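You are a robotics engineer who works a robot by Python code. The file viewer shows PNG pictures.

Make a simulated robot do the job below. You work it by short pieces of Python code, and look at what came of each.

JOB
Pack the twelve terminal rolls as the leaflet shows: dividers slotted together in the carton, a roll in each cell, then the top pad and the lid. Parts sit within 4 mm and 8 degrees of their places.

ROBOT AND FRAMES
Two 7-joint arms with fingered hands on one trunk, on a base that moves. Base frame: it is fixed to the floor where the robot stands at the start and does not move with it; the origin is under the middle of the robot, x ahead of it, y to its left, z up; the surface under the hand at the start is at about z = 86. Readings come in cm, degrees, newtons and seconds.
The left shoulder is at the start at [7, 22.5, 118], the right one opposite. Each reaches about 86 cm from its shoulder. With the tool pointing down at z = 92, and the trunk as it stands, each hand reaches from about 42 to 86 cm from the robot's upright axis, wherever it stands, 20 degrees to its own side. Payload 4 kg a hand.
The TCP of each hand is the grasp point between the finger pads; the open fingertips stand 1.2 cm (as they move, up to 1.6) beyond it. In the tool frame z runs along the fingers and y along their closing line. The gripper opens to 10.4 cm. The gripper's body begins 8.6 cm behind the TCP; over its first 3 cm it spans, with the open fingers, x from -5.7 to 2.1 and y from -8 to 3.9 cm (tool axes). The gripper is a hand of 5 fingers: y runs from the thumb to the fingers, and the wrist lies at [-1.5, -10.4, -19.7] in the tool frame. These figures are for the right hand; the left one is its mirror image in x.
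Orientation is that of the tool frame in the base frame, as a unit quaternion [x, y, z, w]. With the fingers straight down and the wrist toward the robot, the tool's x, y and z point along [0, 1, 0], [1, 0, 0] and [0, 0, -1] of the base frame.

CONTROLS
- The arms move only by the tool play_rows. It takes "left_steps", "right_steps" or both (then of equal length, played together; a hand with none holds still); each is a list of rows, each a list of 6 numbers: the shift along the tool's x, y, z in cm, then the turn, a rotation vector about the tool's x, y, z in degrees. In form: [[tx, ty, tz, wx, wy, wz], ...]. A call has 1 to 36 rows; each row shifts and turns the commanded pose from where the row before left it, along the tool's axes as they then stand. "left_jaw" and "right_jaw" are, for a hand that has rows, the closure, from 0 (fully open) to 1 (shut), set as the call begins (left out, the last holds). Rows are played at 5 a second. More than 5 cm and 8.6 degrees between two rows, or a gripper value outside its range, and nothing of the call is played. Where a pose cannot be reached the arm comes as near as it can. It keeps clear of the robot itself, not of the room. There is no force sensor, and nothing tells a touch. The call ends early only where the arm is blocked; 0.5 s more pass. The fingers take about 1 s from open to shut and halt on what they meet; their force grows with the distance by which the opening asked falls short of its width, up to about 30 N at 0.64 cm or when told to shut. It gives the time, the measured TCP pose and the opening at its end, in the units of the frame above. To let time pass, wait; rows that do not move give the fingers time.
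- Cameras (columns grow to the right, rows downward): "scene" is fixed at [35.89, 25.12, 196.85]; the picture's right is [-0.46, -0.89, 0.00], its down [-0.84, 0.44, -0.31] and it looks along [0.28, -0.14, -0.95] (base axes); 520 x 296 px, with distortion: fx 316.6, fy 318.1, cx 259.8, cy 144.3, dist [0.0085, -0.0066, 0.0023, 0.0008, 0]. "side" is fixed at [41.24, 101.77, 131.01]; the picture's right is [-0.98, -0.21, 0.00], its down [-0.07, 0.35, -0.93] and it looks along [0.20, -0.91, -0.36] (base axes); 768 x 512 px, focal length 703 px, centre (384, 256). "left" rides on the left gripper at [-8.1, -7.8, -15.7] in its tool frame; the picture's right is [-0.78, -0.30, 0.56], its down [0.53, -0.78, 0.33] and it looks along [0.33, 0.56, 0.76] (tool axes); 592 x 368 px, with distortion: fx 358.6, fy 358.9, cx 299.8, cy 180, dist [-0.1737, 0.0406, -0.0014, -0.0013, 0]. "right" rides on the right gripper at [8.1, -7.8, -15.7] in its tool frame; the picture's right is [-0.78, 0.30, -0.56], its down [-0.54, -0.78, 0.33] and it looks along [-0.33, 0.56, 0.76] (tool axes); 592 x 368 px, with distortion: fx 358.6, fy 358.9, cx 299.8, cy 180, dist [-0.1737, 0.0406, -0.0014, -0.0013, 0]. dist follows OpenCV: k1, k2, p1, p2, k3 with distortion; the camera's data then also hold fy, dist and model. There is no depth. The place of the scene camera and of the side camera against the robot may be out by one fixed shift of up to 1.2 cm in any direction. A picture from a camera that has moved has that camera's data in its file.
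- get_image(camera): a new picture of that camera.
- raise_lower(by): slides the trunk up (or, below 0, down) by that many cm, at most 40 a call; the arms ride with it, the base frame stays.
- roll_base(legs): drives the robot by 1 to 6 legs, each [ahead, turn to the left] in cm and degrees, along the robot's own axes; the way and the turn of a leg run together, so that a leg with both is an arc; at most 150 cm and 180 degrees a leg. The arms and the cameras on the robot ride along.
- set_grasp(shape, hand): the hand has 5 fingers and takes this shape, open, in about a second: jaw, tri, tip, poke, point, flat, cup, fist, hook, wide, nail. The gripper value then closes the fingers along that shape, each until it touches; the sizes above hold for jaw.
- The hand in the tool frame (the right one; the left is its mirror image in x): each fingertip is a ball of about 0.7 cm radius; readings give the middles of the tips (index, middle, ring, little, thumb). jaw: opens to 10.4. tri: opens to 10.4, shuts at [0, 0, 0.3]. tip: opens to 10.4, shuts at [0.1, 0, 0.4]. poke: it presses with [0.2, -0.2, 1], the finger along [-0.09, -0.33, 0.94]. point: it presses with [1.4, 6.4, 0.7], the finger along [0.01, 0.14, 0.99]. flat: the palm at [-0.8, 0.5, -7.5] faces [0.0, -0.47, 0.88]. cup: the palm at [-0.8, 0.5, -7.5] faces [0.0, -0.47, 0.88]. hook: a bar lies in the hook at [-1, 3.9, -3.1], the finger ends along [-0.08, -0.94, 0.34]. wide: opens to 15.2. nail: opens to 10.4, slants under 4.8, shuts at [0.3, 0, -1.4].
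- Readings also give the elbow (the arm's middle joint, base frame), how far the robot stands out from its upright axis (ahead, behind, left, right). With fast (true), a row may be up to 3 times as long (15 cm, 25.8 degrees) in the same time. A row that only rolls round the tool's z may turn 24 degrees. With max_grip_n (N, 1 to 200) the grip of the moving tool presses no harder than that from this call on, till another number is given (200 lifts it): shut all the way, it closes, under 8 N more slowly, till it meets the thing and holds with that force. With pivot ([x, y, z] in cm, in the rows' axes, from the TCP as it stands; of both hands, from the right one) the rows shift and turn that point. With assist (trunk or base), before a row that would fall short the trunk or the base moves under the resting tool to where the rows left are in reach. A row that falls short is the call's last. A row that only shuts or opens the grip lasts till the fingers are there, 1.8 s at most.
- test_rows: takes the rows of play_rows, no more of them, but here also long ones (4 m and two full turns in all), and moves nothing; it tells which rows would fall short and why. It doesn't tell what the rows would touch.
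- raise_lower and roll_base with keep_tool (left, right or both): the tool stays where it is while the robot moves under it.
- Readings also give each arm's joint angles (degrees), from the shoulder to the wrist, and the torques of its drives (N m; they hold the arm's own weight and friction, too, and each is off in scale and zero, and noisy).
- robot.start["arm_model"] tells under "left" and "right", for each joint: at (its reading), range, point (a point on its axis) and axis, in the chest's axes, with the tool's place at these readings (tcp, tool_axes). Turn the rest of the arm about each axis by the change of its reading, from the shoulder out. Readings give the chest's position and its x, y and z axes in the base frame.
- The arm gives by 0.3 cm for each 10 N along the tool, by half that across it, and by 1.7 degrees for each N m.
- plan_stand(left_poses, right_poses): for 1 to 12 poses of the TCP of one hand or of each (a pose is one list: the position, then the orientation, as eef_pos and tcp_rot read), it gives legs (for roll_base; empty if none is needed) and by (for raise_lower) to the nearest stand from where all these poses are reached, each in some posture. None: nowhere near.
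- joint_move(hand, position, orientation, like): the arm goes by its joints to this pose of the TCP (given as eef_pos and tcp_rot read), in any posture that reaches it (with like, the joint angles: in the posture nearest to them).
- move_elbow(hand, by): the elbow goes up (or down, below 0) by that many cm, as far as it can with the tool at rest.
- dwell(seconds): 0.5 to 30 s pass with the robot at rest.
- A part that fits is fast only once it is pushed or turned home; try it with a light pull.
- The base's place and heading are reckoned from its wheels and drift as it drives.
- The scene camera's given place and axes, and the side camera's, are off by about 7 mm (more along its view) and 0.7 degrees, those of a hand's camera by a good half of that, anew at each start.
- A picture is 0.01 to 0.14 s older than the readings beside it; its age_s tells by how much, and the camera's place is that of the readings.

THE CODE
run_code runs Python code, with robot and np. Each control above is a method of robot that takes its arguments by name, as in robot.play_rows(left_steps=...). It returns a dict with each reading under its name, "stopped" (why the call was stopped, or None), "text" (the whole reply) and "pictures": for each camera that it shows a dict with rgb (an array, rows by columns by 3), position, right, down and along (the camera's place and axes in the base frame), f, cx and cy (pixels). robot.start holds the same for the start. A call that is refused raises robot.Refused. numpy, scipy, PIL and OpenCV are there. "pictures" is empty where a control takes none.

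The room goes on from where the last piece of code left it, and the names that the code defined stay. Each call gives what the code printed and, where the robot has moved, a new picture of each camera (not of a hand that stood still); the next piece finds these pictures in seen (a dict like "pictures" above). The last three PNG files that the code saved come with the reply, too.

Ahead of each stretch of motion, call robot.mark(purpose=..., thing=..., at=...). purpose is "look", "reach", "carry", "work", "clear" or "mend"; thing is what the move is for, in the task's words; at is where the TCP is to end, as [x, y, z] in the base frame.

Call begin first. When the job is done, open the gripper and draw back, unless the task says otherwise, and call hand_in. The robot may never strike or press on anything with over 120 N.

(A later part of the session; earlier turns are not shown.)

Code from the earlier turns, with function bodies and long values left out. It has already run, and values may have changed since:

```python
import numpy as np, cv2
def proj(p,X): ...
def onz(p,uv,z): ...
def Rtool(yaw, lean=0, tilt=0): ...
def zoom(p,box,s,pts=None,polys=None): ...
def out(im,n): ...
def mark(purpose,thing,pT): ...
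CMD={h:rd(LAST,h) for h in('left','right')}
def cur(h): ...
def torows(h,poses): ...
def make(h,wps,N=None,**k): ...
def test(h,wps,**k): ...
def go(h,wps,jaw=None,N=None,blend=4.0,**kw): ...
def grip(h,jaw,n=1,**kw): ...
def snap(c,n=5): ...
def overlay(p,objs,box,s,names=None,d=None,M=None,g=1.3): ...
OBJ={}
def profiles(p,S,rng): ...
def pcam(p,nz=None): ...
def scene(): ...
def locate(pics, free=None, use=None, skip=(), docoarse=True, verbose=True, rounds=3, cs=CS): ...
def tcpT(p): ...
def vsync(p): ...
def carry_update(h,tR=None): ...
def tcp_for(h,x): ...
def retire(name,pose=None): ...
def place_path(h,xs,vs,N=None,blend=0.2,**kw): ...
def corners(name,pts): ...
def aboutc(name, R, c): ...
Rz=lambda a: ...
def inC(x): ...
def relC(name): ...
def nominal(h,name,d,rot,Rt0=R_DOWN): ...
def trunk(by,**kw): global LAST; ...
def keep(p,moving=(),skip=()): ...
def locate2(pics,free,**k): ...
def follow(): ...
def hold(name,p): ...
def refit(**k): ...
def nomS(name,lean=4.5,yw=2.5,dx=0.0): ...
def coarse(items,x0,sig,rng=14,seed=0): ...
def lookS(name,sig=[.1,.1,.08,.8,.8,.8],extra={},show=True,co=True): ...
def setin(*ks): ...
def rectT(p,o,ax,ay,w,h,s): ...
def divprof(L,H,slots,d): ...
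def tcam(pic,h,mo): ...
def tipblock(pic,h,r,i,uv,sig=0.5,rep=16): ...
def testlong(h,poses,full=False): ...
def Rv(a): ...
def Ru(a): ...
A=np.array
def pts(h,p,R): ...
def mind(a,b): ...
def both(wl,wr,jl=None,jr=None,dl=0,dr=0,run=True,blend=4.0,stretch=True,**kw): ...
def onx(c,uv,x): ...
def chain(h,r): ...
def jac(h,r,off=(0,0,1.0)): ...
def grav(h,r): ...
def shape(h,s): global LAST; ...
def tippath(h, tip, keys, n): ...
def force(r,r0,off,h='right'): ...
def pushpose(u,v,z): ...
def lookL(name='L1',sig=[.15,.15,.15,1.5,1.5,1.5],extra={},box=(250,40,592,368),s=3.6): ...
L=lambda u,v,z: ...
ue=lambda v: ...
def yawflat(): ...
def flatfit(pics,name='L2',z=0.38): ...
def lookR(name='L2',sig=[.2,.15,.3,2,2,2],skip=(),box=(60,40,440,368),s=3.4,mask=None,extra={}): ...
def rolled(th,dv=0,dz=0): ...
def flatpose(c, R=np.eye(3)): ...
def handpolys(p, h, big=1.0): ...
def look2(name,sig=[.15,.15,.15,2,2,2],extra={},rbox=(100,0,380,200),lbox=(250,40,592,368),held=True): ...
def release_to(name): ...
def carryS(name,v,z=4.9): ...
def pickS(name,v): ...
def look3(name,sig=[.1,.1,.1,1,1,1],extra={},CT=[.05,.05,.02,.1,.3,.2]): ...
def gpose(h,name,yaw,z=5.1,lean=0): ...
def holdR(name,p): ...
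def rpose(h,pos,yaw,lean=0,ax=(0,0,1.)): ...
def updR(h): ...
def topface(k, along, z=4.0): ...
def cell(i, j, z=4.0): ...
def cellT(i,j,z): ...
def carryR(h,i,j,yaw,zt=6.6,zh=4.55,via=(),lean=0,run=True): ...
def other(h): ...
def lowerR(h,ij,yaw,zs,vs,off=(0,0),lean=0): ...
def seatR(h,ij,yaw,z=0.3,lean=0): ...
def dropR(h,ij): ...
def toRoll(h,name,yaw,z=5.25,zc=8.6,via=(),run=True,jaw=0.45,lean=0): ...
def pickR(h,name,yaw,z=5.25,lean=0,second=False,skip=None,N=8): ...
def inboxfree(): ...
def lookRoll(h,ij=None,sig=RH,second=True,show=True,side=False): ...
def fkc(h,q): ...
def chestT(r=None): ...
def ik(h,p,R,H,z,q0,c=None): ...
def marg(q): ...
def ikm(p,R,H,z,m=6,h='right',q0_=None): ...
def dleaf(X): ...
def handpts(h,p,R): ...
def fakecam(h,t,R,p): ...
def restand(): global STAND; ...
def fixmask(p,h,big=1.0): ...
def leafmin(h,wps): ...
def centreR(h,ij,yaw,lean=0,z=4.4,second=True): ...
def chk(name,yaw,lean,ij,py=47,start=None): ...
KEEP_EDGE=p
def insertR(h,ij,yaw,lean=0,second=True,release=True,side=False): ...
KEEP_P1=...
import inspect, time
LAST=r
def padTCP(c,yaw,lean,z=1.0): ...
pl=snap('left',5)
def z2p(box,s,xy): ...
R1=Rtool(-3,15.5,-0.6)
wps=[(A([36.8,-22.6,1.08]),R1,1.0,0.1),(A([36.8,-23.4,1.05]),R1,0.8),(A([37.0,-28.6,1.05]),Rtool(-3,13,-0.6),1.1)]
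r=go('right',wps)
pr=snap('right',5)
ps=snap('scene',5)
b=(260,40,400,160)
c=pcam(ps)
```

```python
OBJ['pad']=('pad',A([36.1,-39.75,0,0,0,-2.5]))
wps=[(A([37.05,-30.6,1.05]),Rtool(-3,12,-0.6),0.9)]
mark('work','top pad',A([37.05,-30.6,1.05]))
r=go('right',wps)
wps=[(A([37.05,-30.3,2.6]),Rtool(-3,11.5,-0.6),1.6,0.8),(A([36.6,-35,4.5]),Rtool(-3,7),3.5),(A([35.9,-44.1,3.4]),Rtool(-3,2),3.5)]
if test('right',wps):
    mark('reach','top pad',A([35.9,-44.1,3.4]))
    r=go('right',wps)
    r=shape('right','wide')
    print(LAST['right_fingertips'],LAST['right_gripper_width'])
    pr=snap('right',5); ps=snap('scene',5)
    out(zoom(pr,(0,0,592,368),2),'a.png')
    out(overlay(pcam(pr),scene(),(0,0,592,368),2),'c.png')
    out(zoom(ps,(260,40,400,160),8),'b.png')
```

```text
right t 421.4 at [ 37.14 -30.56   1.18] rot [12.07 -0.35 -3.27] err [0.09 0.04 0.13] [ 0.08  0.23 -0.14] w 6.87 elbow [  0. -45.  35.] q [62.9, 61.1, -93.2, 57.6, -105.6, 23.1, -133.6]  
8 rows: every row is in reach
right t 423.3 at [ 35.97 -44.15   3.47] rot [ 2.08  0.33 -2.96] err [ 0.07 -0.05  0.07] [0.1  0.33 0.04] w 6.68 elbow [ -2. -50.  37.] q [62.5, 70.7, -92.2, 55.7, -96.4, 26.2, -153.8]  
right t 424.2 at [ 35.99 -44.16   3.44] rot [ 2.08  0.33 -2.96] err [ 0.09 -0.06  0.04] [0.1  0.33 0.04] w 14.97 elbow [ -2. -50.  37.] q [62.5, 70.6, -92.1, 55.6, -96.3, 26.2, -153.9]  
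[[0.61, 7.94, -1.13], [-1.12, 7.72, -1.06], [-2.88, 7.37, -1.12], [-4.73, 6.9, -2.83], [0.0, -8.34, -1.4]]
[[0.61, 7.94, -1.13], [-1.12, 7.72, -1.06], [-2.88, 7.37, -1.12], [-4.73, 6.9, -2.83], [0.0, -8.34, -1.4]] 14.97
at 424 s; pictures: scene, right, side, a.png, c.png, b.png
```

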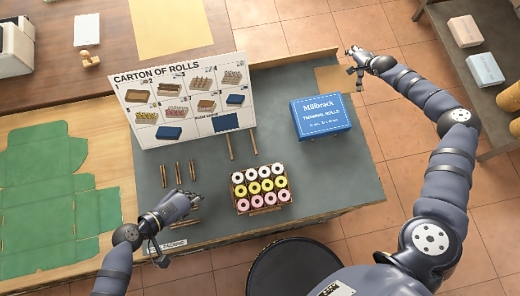

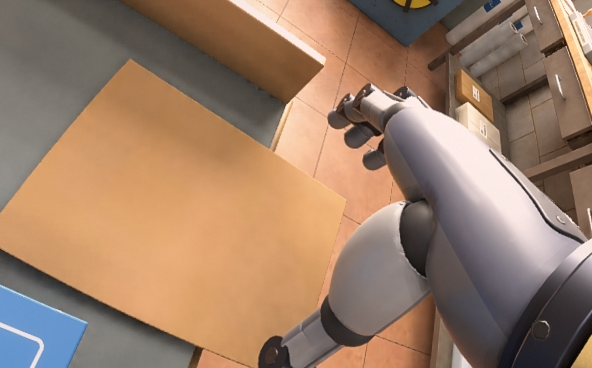

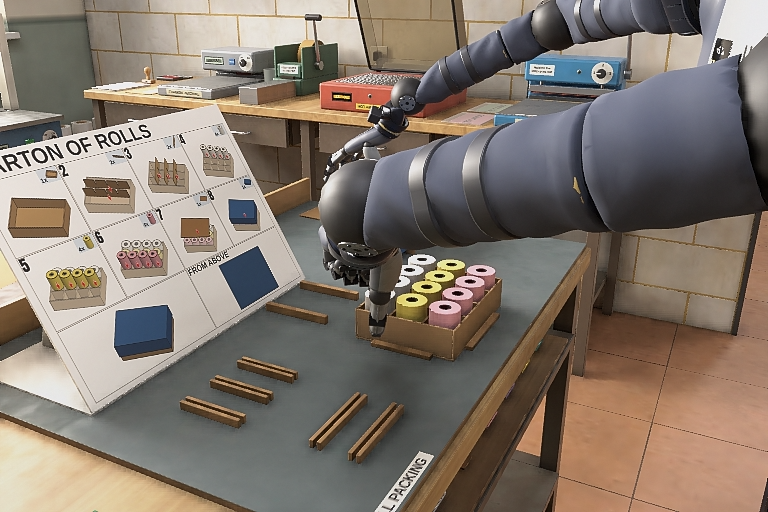

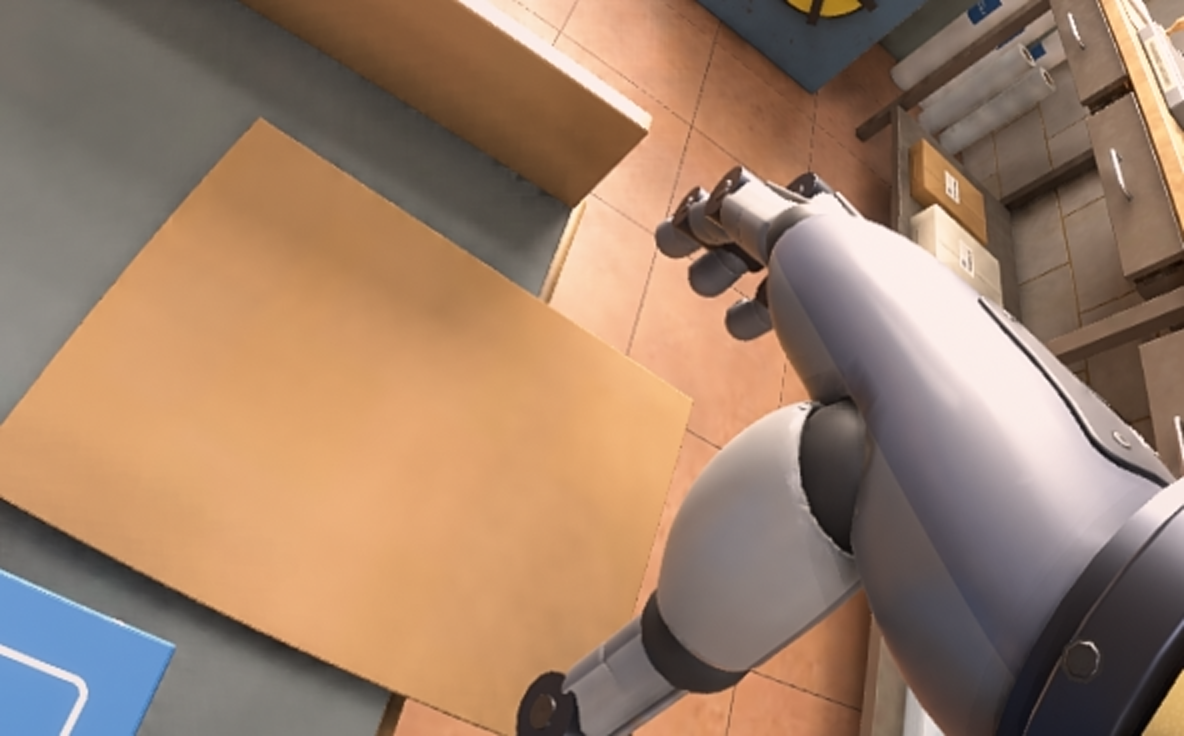

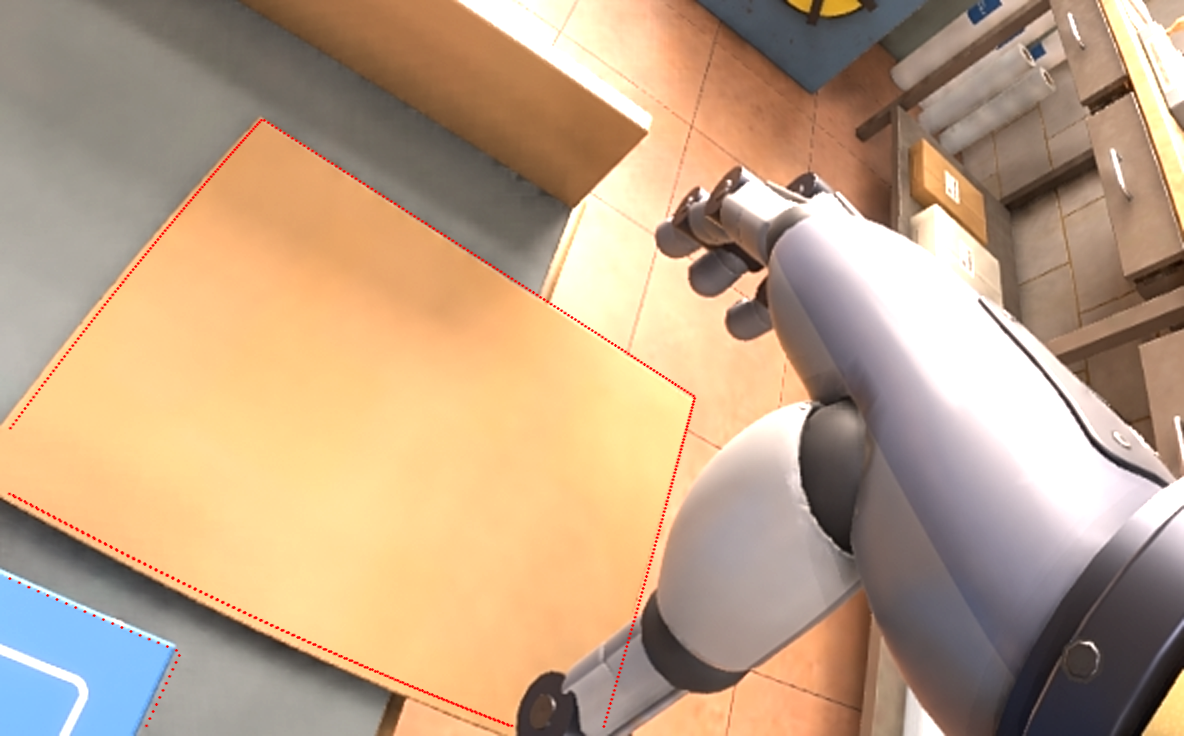

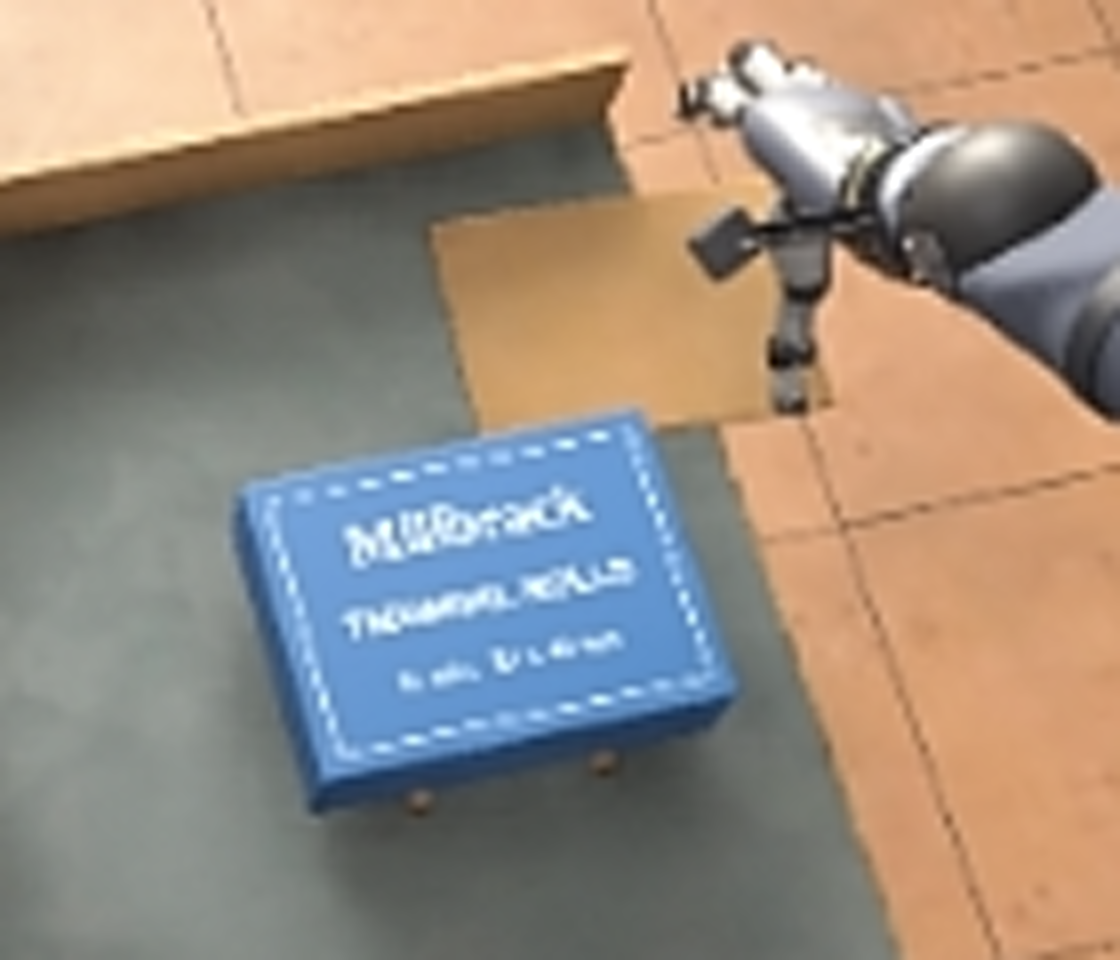

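```python
rr=robot.get_image(camera='right')
print([k for k in rr.keys()])
print(rr.get('right_fingertips'),rr.get('right_gripper_width'))
KEEP_PADOVER=pr
from scipy import ndimage as ndi
def edgefit(p,X0,X1,n=30,half=5,chan=None,trim=(0.05,0.95),z=None):
    # subpixel edge points along the 3D segment X0-X1, searching across it in the picture
    c=pcam(p) if 'nzd' not in p else p
    im=np.asarray(p['rgb'],float)
    res=[]
    for t in np.linspace(trim[0],trim[1],n):
        X=A(X0)*(1-t)+A(X1)*t; X2=X+(A(X1)-A(X0))*0.01
        a=A(proj(c,X)).ravel()[:2]; b2=A(proj(c,X2)).ravel()[:2]
        d=(b2-a)/np.linalg.norm(b2-a); nrm=A([-d[1],d[0]])
        s=np.arange(-half,half+0.01,0.25)
        P=a[None]+s[:,None]*nrm[None]
        if (P<1).any() or (P[:,0]>im.shape[1]-2).any() or (P[:,1]>im.shape[0]-2).any(): continue
        prof=np.mean([np.stack([ndi.map_coordinates(im[...,k],[P[:,1]+o*d[1],P[:,0]+o*d[0]],order=1) for k in range(3)],1) for o in (-1.5,-0.5,0.5,1.5)],0)
        g=np.linalg.norm(ndi.gaussian_filter1d(prof,2,axis=0,order=1),axis=1)
        i=np.argmax(g[3:-3])+3
        w=np.clip(g[max(i-4,0):i+5]-0.5*g[i],0,None); si=(s[max(i-4,0):i+5]*w).sum()/w.sum()
        res.append(np.r_[onz(c,a+si*nrm,X[2] if z is None else z),g[i],si])
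    return A(res)
def padcorners(x,w=12.8,l=17.46,z=0.22):
    R=Rz(x[2])[:2,:2]
    return [np.r_[A(x[:2])+R@A([sx*w/2,sy*l/2]),z] for sx,sy in ((1,1),(1,-1),(-1,-1),(-1,1))]
x0=[36.0,-39.7,-2.5]
Cn=padcorners(x0,12.9,17.5)
E={}
for nm,(i,j,tr) in {'far':(0,1,(0.03,0.97)),'right':(1,2,(0.03,0.35)),'near':(2,3,(0.22,0.9)),'left':(3,0,(0.25,0.97))}.items():
    e=edgefit(pr,Cn[i],Cn[j],trim=tr)
    loc=(e[:,:2]-A(x0[:2]))@Rz(x0[2])[:2,:2]
    k=0 if nm in('far','near') else 1
    pf=np.polyfit(loc[:,1-k],loc[:,k],1)
    print(nm,len(e),'offset',round(pf[1],3),'slope deg',round(np.degrees(pf[0]),2),'rms',round(np.std(loc[:,k]-np.polyval(pf,loc[:,1-k])),3))
c=pcam(pr)
for xy in [(570,210),(540,295),(585,200),(552,300),(393,695),(406,700)]:
    print(xy,onz(c,z2p((0,0),2,xy),0.0))
```

```text
['stopped', 'text', 'taken', 'pictures']
None None
far 30 offset 6.426 slope deg 0.61 rms 0.034
right 30 offset -8.781 slope deg 0.81 rms 0.03
near 30 offset -6.568 slope deg 0.8 rms 0.016
left 30 offset 8.841 slope deg -0.51 rms 0.005
(570, 210) [ 46.76 -41.77   0.  ]
(540, 295) [ 42.64 -41.88   0.  ]
(585, 200) [ 47.63 -42.18   0.  ]
(552, 300) [ 42.72 -42.35   0.  ]
(393, 695) [ 29.22 -41.97   0.  ]
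(406, 700) [ 29.21 -42.34   0.  ]
at 424 s; pictures: none, as the robot has not moved
```

```python
OBJ['pad']=('pad',A([35.88,-39.65,0,0,0,-3.1]))
cP=A([35.88,-39.65]); Rp=Rz(-3.1)[:2,:2]
g=cP+Rp@A([0.12,-4.35])
print(g)
wps=[(A([g[0],g[1],1.0]),Rtool(-3.1,2),1.2)]
mark('reach','top pad',A([g[0],g[1],0.1]))
r=go('right',wps,jaw=0.08)
print(r['right_fingertips'],r['right_gripper_width'])
pr=snap('right',5); ps=snap('scene',5); pl=snap('left',5)
out(zoom(pr,(0,0,592,368),2),'a.png')
out(zoom(pl,(220,0,340,90),10),'b.png')
```

```text
[ 35.76 -44.  ]
right t 425.3 at [ 35.81 -44.     1.01] rot [ 2.11  0.17 -3.03] err [0.04 0.   0.01] [0.11 0.17 0.07] w 14.17 elbow [ -2. -49.  36.] q [59.6, 68.1, -92.2, 52.3, -94.5, 23.3, -154.9]  
[[0.6, 7.21, -0.71], [-1.11, 7.47, -0.85], [-2.76, 7.73, -1.22], [-4.46, 7.3, -3.32], [-0.03, -7.47, -0.85]] 14.17
at 425 s; pictures: scene, right, side, a.png, b.png
```

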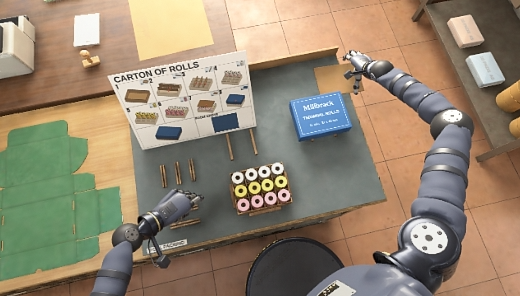

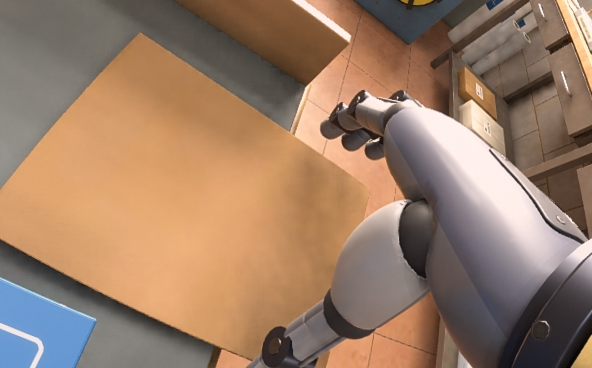

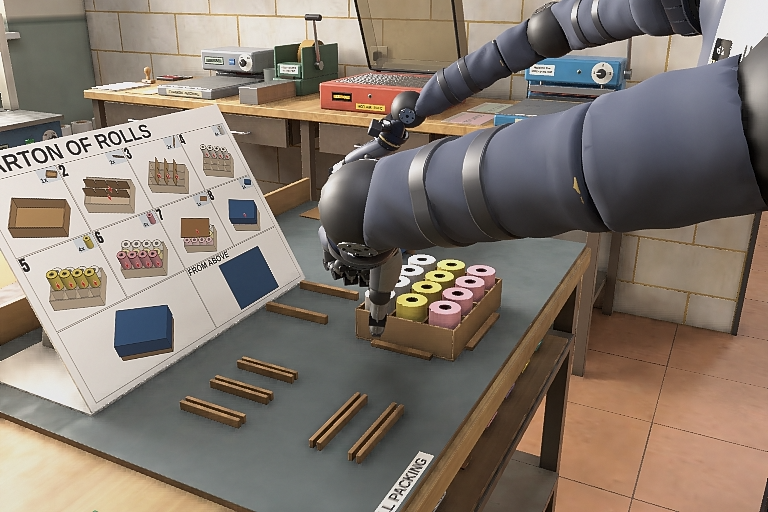

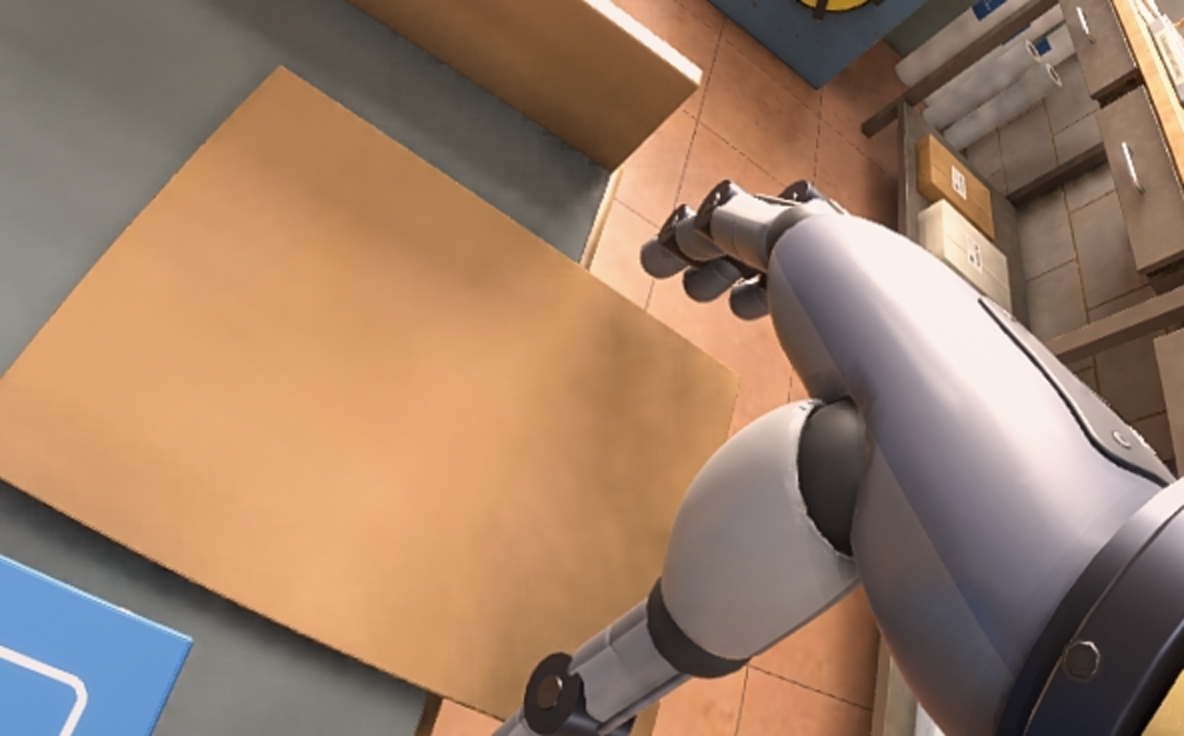

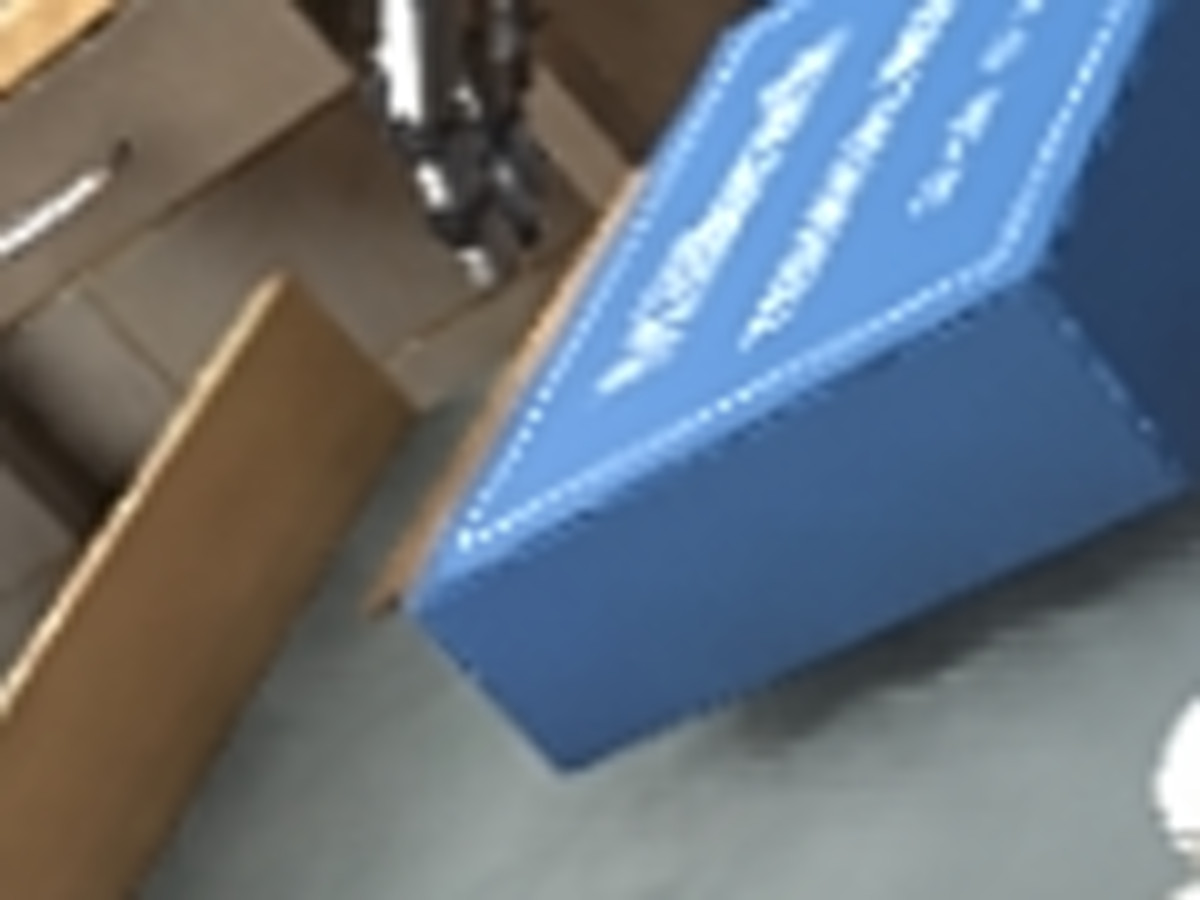

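```python
def tipsNow(h='right'):
    t=robot.test_rows(**{h+'_steps':[[0,0,0,0,0,0]]})
    k=[k for k in t if 'fingertips' in k][0]
    return A(t[k]),t
T_,t=tipsNow()
print(T_, LAST['right_eef_pos'])
from scipy.spatial.transform import Rotation as Rot
Rb=Rot.from_quat(LAST['right_tcp_rot']).as_matrix()
print('tool frame',np.round((T_-A(LAST['right_eef_pos']))@Rb,2))
def padfit(p,z,x0,trs,verbose=False):
    Cn=padcorners(x0,12.9,17.5,z); o={}
    for nm,(i,j) in {'far':(0,1),'right':(1,2),'near':(2,3),'left':(3,0)}.items():
        if nm not in trs: continue
        e=edgefit(p,Cn[i],Cn[j],trim=trs[nm])
        loc=(e[:,:2]-A(x0[:2]))@Rz(x0[2])[:2,:2]
        k=0 if nm in('far','near') else 1
        pf=np.polyfit(loc[:,1-k],loc[:,k],1)
        o[nm]=(round(np.median(loc[:,k]),3),round(np.degrees(pf[0]),2),round(np.std(loc[:,k]-np.polyval(pf,loc[:,1-k])),3))
    return o
x0=[35.88,-39.65,-3.1]
for z in (0.22,0.42):
    print(z,padfit(KEEP_PADOVER,z,x0,{'far':(0.03,0.97),'right':(0.03,0.35),'near':(0.22,0.9),'left':(0.25,0.97)}))
    print(z,padfit(pr,z,x0,{'far':(0.03,0.8),'right':(0.02,0.12),'near':(0.3,0.9),'left':(0.25,0.97)}))
```

```text
[[ 84.  -40.1  88.6]
 [ 83.8 -41.8  88.7]
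 [ 83.5 -43.4  89. ]
 [ 82.5 -44.9  91.1]
 [ 70.  -36.1  88.7]] [76.94, -38.42, 87.96]
tool frame [[ 0.62  7.23 -0.64]
 [-1.05  7.57 -0.8 ]
 [-2.65  7.78 -1.16]
 [-4.31  7.29 -3.32]
 [ 0.07 -7.32 -0.72]]
0.22 {'far': (np.float64(6.555), np.float64(-0.05), np.float64(0.029)), 'right': (np.float64(-8.711), np.float64(1.44), np.float64(0.03)), 'near': (np.float64(-6.434), np.float64(0.23), np.float64(0.014)), 'left': (np.float64(8.799), np.float64(0.08), np.float64(0.005))}
0.22 {'far': (np.float64(6.455), np.float64(-0.01), np.float64(0.014)), 'right': (np.float64(-8.685), np.float64(-1.09), np.float64(0.005)), 'near': (np.float64(-6.514), np.float64(0.02), np.float64(0.012)), 'left': (np.float64(8.864), np.float64(0.11), np.float64(0.006))}
0.42 {'far': (np.float64(6.406), np.float64(-0.04), np.float64(0.029)), 'right': (np.float64(-8.588), np.float64(1.4), np.float64(0.029)), 'near': (np.float64(-6.446), np.float64(0.2), np.float64(0.014)), 'left': (np.float64(8.738), np.float64(0.09), np.float64(0.006))}
0.42 {'far': (np.float64(6.285), np.float64(-0.15), np.float64(0.062)), 'right': (np.float64(-8.546), np.float64(-1.26), np.float64(0.005)), 'near': (np.float64(-6.531), np.float64(-0.0), np.float64(0.012)), 'left': (np.float64(8.797), np.float64(0.12), np.float64(0.006))}
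at 425 s; pictures: scene, side
```

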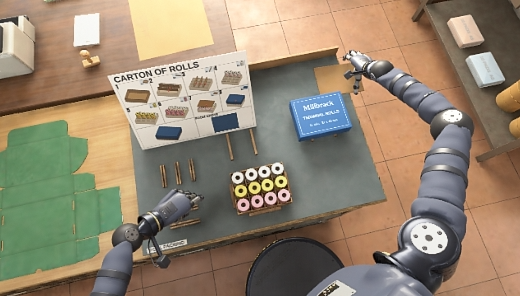

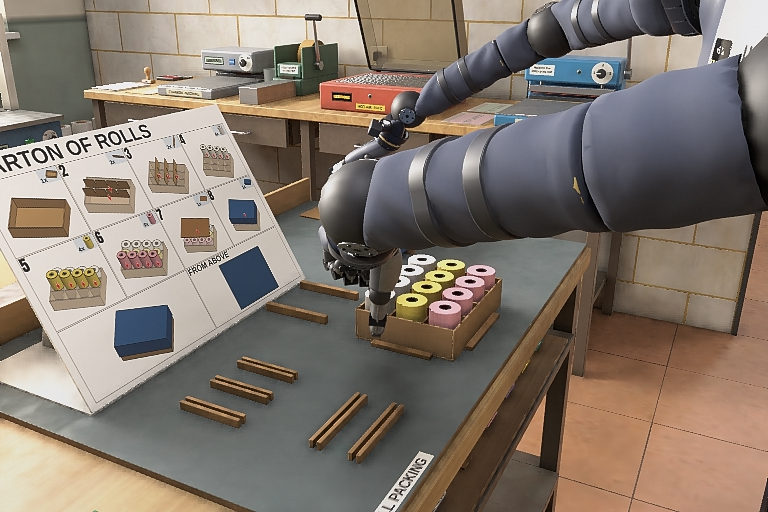

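```python
c=pcam(pr); pT,RT=tcpT(pr)
def onx(c,uv,xtool):
    a=onz(c,uv,0.0); b=onz(c,uv,10.0)
    a=(a-pT)@RT; b=(b-pT)@RT
    t=(xtool-a[0])/(b[0]-a[0]); return a+t*(b-a)
for nm,xy,xt in [('thumb IP',(550,690),0.95),('thumb MP',(700,650),0.0),('idx DIP',(680,222),1.45),('idx PIP',(718,197),1.5)]:
    print(nm,np.round(onx(c,z2p((0,0),2,xy),xt),2))
pts=[proj(c,pT+RT@A(t)) for t in LAST['right_fingertips']]
print(np.round(pts,1))
out(zoom(pr,(300,70,420,180),9),'a.png')
pd_=snap('side',5)
out(zoom(pd_,(290,90,430,240),7),'b.png')
```

```text
thumb IP [ 0.95 -6.09 -3.15]
thumb MP [ 0.   -4.97 -6.06]
idx DIP [ 1.45  6.68 -2.95]
idx PIP [ 1.5   6.41 -4.7 ]
[[[329.1 129.8]]

 [[351.3 141.2]]

 [[374.  150.2]]

 [[414.8 157.3]]

 [[256.6 380.7]]]
at 425 s; pictures: a.png, b.png
```

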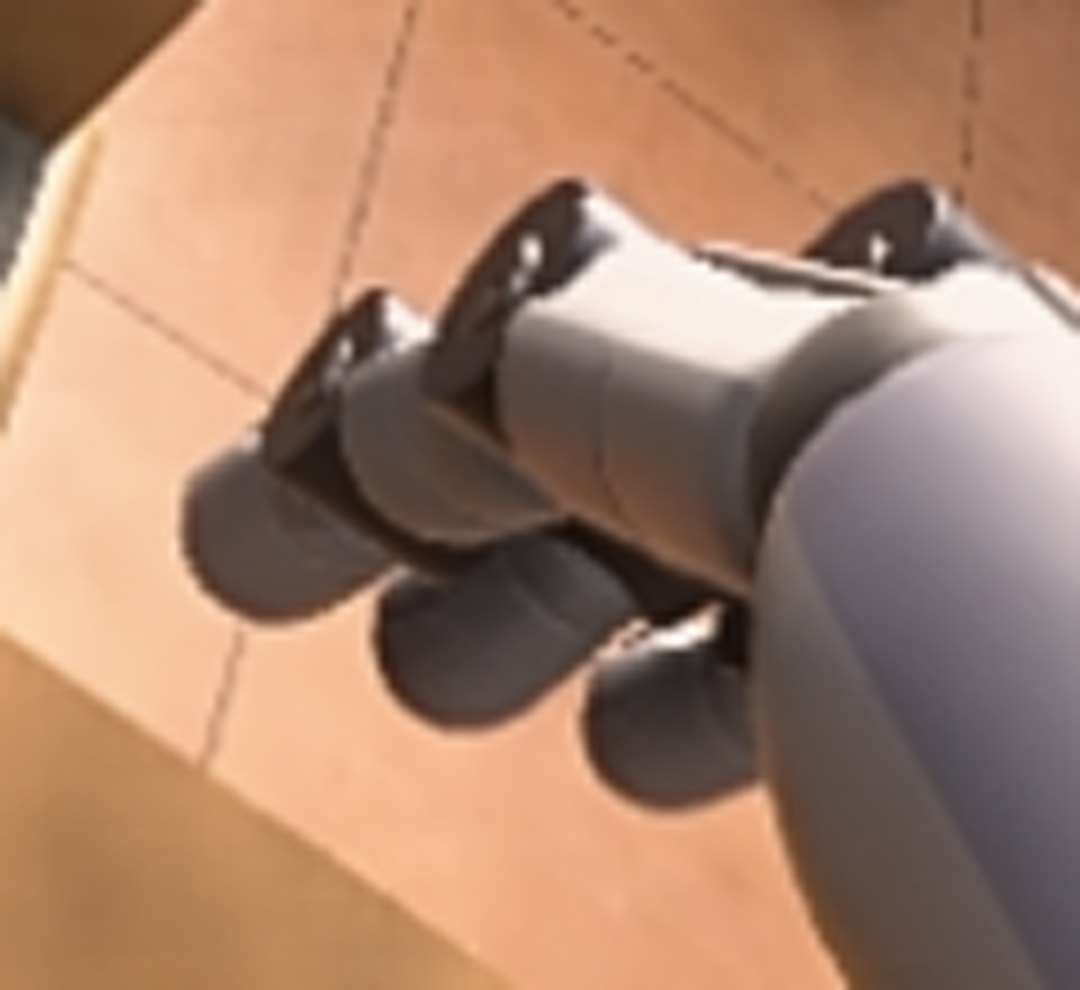

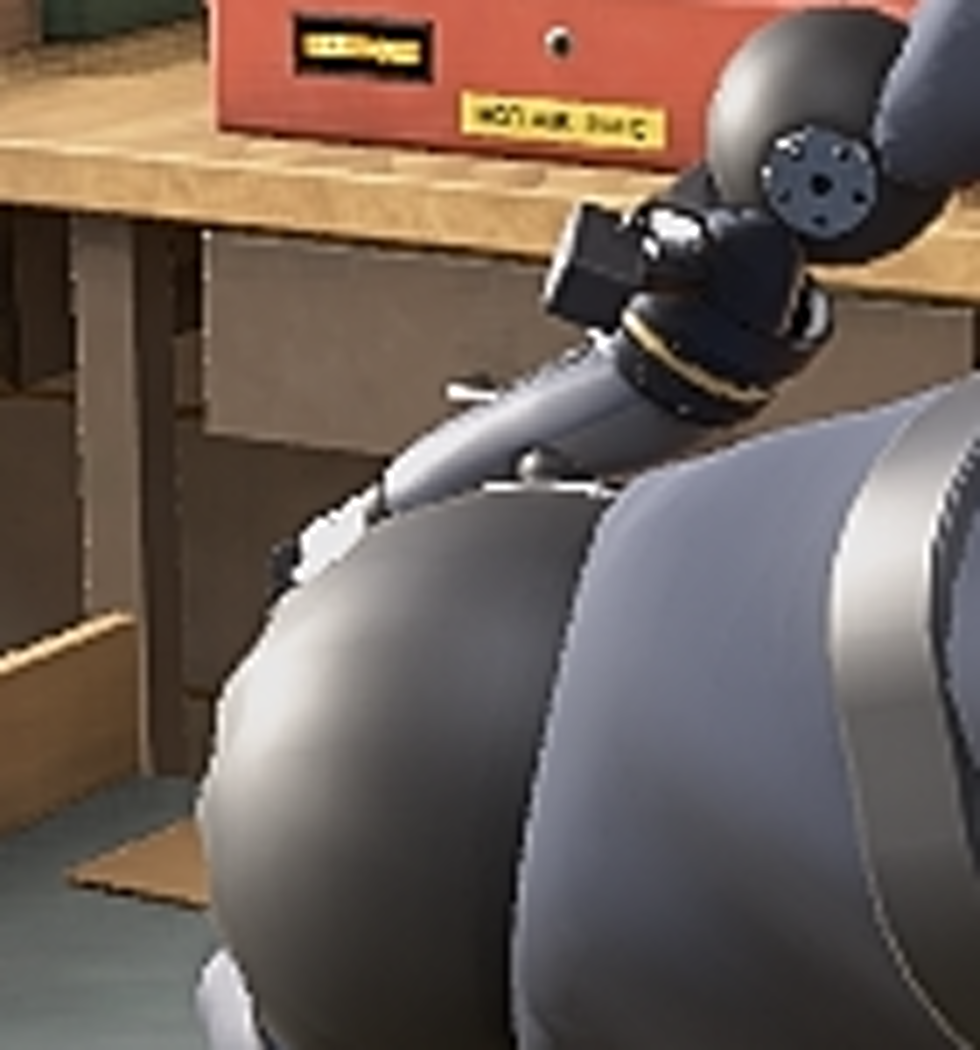

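```python
g2=cP+Rp@A([-0.17,-4.35])
Rg=Rtool(-3.1,2.5,-2.5)
print(g2, Rg[:,1])
wps=[(A([g2[0],g2[1],0.75]),Rtool(-3.1,2.3,-1.2),0.25,0.1),(A([g2[0],g2[1],-0.88]),Rg,0.55)]
if test('right',wps):
    r=go('right',wps,jaw=0.03)
    print(r['right_fingertips'],r['right_gripper_width'])
    pr=snap('right',5)
    pT,RT=tcpT(pr)
    tips=pT+A(r['right_fingertips'])@RT.T
    print('tips local',np.round(np.c_[(tips[:,:2]-cP)@Rp,tips[:,2]],2))
    print(padfit(pr,0.22,x0,{'far':(0.03,0.6),'near':(0.35,0.85),'left':(0.3,0.97)}))
    out(zoom(pr,(0,0,592,368),2),'a.png')
```

```text
[ 35.48 -43.98] [ 1.   -0.06  0.04]
Traceback (most recent call last):
  File "code223", line 5, in <module>
    if test('right',wps):
       ~~~~^^^^^^^^^^^^^
  File "code12", line 38, in test
    rows,ps=make(h,wps,**k); t=robot.test_rows(**{h+'_steps':rows}); print(len(rows),'rows:',t['text'].split('\n')[0] if 'every row' in t['text'] else t['text']); return 'every row' in t['text']
                               ~~~~~~~~~~~~~~~^^^^^^^^^^^^^^^^^^^^^
Refused: the rows must be a list of 1 to 36 entries
at 425 s; pictures: none, as the robot has not moved
```

```python
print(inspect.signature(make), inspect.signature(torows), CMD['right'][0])
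for sp in ((0.25,0.55),(0.6,0.7)):
    wps=[(A([g2[0],g2[1],0.75]),Rtool(-3.1,2.3,-1.2),sp[0],0.1),(A([g2[0],g2[1],-0.88]),Rg,sp[1])]
    rows,ps_=make('right',wps); print(len(rows)); print(np.round(A(rows)[:8],2))
print(Rtool(-3.1,2.5,-2.5), Rtool(-3.1,2,0), cur('right'))
```

```text
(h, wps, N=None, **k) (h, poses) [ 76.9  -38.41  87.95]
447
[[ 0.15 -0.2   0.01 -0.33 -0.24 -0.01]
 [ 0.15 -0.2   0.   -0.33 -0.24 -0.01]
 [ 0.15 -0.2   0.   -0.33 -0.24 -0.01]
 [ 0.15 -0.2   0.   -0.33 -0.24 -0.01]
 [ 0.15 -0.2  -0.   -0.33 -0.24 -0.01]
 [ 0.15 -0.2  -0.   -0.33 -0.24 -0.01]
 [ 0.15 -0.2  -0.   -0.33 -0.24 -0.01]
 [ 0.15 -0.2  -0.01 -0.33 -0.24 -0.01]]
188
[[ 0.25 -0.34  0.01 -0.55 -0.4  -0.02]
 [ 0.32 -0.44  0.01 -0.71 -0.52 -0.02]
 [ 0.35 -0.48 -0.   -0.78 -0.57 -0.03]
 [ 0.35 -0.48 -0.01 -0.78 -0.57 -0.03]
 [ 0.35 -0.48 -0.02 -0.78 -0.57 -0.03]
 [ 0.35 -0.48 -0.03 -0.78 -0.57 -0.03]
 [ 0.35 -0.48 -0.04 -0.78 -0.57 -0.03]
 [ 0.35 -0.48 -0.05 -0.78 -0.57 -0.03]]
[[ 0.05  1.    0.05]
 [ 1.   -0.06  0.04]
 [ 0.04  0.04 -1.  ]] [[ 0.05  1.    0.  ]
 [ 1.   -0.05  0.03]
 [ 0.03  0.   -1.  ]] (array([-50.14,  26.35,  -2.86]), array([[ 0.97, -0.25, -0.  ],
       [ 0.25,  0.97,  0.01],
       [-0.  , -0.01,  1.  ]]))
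at 425 s; pictures: none, as the robot has not moved
```

```python
_Rnow=RT.copy(); _pnow=pT.copy()
RT=np.eye(3)
_M=tcpT(pr)[1]
RT=_M@_Rnow.T
print(RT, np.degrees(np.arctan2(RT[1,0],RT[0,0])))
print(tcpT(pr)[0]-_pnow, np.abs(tcpT(pr)[1]-_Rnow).max())
print(cur('right'),cur('left'),chestT())
import dis,types
def gl(code):
    s={i.argval for i in dis.get_instructions(code) if i.opname in('LOAD_GLOBAL','LOAD_NAME')}
    for k_ in code.co_consts:
        if isinstance(k_,types.CodeType): s|=gl(k_)
    return s
USED={}
for n_,f_ in list(globals().items()):
    if isinstance(f_,types.FunctionType) and f_.__globals__ is globals():
        for x_ in gl(f_.__code__): USED.setdefault(x_,[]).append(n_)
mine='cP Rp g g2 T_ t Rb x0 E Cn e c b pT pts rr poses q H z R0 R1 R2 R3 p0 p1 p2 p3 k f res wps r pl pr ps pd_ PL0 PR0 PR1 PL1 PS1 pics pL RL pR RR q2 e2 lean yaw ok r_air xy nm loc pf i j tr Rg sp rows ps_ xt R p edgefit padcorners padfit z2p onx tipsNow padTCP Rot ndi'.split()
print({m:USED[m] for m in mine if m in USED})
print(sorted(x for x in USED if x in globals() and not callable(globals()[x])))
```

```text
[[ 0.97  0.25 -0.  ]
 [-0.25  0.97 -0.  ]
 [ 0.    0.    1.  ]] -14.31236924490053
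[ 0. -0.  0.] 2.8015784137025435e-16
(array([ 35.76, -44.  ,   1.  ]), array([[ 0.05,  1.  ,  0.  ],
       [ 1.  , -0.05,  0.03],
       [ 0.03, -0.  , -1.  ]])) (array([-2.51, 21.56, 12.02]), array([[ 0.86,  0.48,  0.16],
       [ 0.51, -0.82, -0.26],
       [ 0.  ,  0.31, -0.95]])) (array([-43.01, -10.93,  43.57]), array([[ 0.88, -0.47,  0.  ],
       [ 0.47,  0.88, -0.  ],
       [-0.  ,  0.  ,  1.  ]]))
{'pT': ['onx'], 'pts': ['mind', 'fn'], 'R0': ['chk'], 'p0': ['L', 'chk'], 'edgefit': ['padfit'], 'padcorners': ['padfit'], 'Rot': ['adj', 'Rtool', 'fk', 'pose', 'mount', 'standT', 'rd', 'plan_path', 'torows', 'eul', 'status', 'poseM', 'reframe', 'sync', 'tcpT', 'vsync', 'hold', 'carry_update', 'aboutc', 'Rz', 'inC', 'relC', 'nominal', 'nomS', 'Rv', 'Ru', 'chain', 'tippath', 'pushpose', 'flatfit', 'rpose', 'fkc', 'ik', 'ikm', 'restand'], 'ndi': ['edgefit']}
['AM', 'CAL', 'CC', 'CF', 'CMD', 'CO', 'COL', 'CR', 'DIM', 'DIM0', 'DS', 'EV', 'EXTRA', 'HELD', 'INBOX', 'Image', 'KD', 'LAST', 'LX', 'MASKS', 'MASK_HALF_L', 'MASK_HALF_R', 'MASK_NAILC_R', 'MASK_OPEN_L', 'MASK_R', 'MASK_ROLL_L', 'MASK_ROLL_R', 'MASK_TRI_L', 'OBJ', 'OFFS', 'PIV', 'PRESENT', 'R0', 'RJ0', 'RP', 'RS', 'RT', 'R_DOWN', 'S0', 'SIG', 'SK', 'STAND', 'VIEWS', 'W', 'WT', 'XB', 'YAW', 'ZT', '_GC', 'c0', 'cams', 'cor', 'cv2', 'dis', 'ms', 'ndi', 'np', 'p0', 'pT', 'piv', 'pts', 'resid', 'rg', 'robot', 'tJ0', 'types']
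at 425 s; pictures: none, as the robot has not moved
```

```python
RT_SAVE=RT.copy()
wps=[(A([g2[0],g2[1],0.7]),Rtool(-3.1,2.3,-1.0),0.6,0.1),(A([g2[0],g2[1],-0.88]),Rg,0.6)]
rows,_=make('right',wps); print(np.round(A(rows),2))
if len(rows)<10 and test('right',wps):
    r=go('right',wps,jaw=0.03)
    print(r['right_fingertips'],r['right_gripper_width'])
    pr=snap('right',5)
    pt_,Rt_=tcpT(pr)
    tips=pt_+A(r['right_fingertips'])@Rt_.T
    print('tips local',np.round(np.c_[(tips[:,:2]-cP)@Rp,tips[:,2]],2))
    print(padfit(pr,0.22,x0,{'far':(0.03,0.6),'near':(0.35,0.85),'left':(0.3,0.97)}))
    out(zoom(pr,(0,0,592,368),2),'a.png')
```

```text
[[-0.01 -0.28  0.32 -1.02  0.3   0.  ]
 [-0.02 -0.02  0.55 -0.53  0.07  0.  ]
 [-0.02 -0.01  0.55 -0.52  0.07  0.  ]
 [-0.02 -0.02  0.46 -0.43  0.06  0.  ]]
4 rows: every row is in reach
right t 426.5 at [ 35.52 -44.07  -1.  ] rot [ 2.44 -2.49 -2.86] err [ 0.05 -0.08 -0.12] [-0.06  0.01  0.35] w 14.77 elbow [ -2. -48.  35.] q [56.9, 67.3, -93.2, 52.0, -98.0, 17.6, -149.8]  
[[0.6, 8.06, -1.18], [-1.16, 8.1, -1.12], [-2.73, 8.14, -1.46], [-4.51, 7.63, -3.5], [-0.03, -8.09, -1.26]] 14.77
tips local [[ 7.85 -3.74  0.6 ]
 [ 7.9  -5.5   0.47]
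 [ 7.93 -7.08  0.74]
 [ 7.35 -8.95  2.69]
 [-8.29 -4.41 -0.02]]
{'far': (np.float64(6.473), np.float64(-0.04), np.float64(0.005)), 'near': (np.float64(-6.543), np.float64(0.0), np.float64(0.004)), 'left': (np.float64(8.767), np.float64(0.02), np.float64(0.005))}
at 427 s; pictures: scene, right, side, a.png
```

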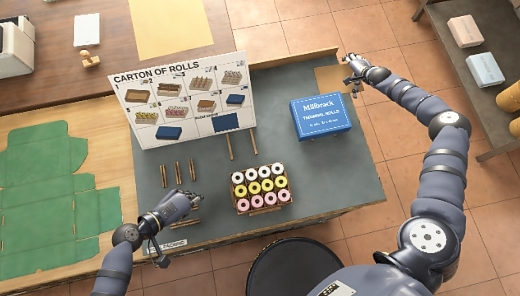

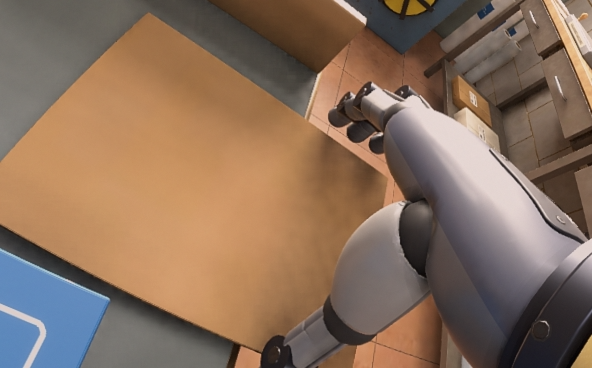

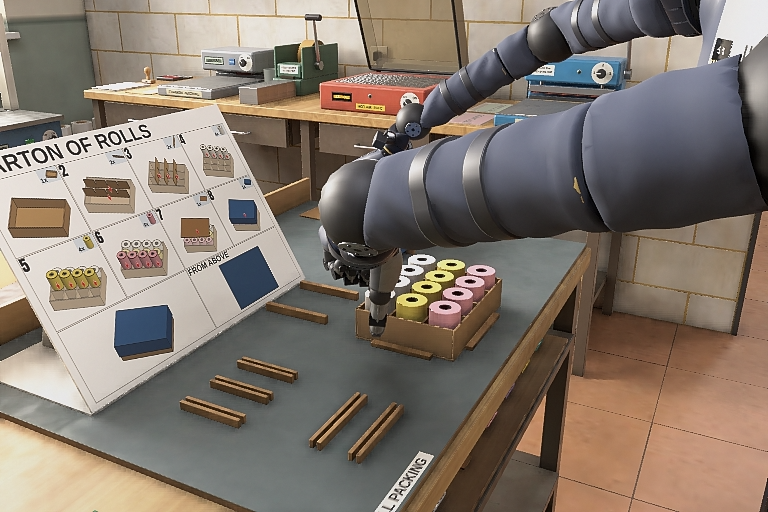

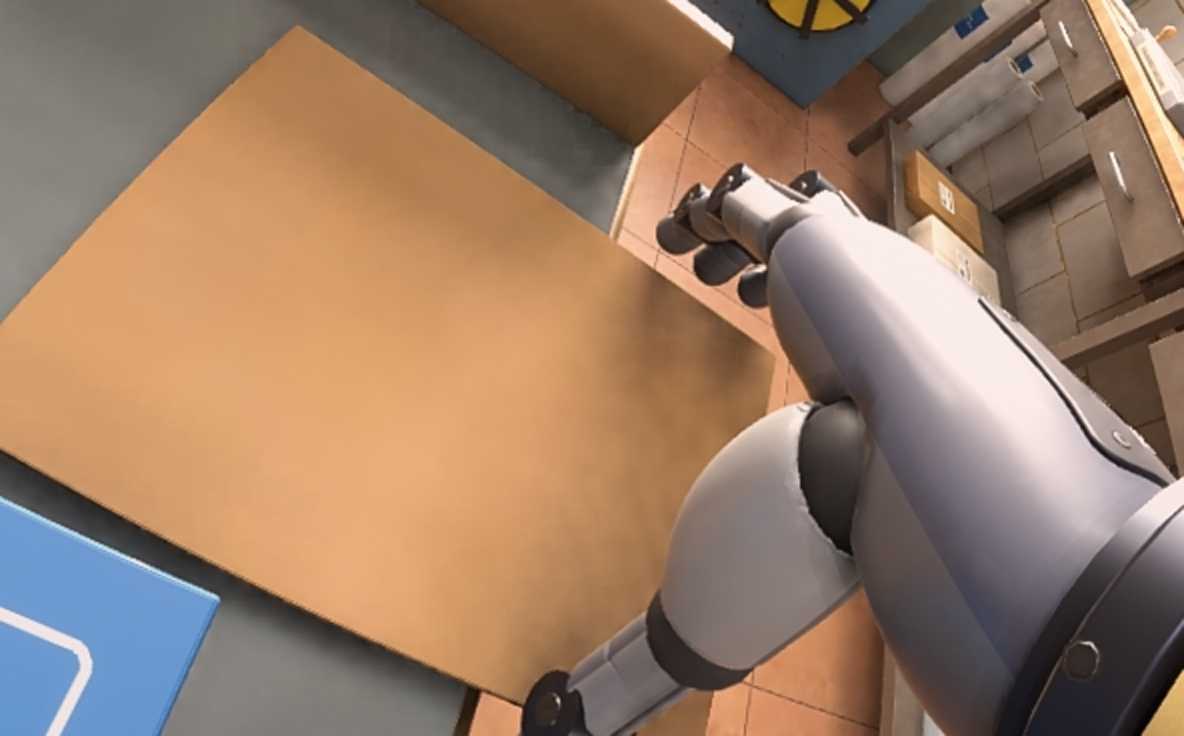

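```python
r=grip('right',0.22,1,max_grip_n=6)
r=LAST
print(r['right_fingertips'],r['right_gripper_width'])
pr=snap('right',5); pl=snap('left',5)
pt_,Rt_=tcpT(pr)
tips=pt_+A(r['right_fingertips'])@Rt_.T
print('tips local',np.round(np.c_[(tips[:,:2]-cP)@Rp,tips[:,2]],2))
print(padfit(pr,0.22,x0,{'far':(0.03,0.6),'near':(0.35,0.85),'left':(0.3,0.97)}))
out(zoom(pr,(0,0,592,368),2),'a.png')
out(zoom(pl,(220,0,340,90),10),'b.png')
```

```text
right t 427.6 at [ 35.54 -44.08  -0.96] rot [ 2.26 -2.35 -3.01] err [ 0.06 -0.1  -0.08] [-0.23  0.16  0.19] w 12.71 elbow [ -2. -48.  35.] q [56.9, 67.3, -93.2, 52.1, -98.1, 17.7, -149.8]  
[[0.6, 6.67, -0.33], [-1.12, 6.7, -0.04], [-2.7, 6.72, -0.44], [-4.44, 6.35, -2.38], [-0.05, -7.25, -0.59]] 12.71
tips local [[ 6.51 -3.73 -0.28]
 [ 6.56 -5.44 -0.63]
 [ 6.57 -7.03 -0.3 ]
 [ 6.13 -8.85  1.55]
 [-7.4  -4.42 -0.62]]
{'far': (np.float64(6.764), np.float64(1.43), np.float64(0.126)), 'near': (np.float64(-6.539), np.float64(-1.45), np.float64(0.07)), 'left': (np.float64(8.793), np.float64(0.88), np.float64(0.096))}
at 428 s; pictures: scene, right, side, a.png, b.png
```

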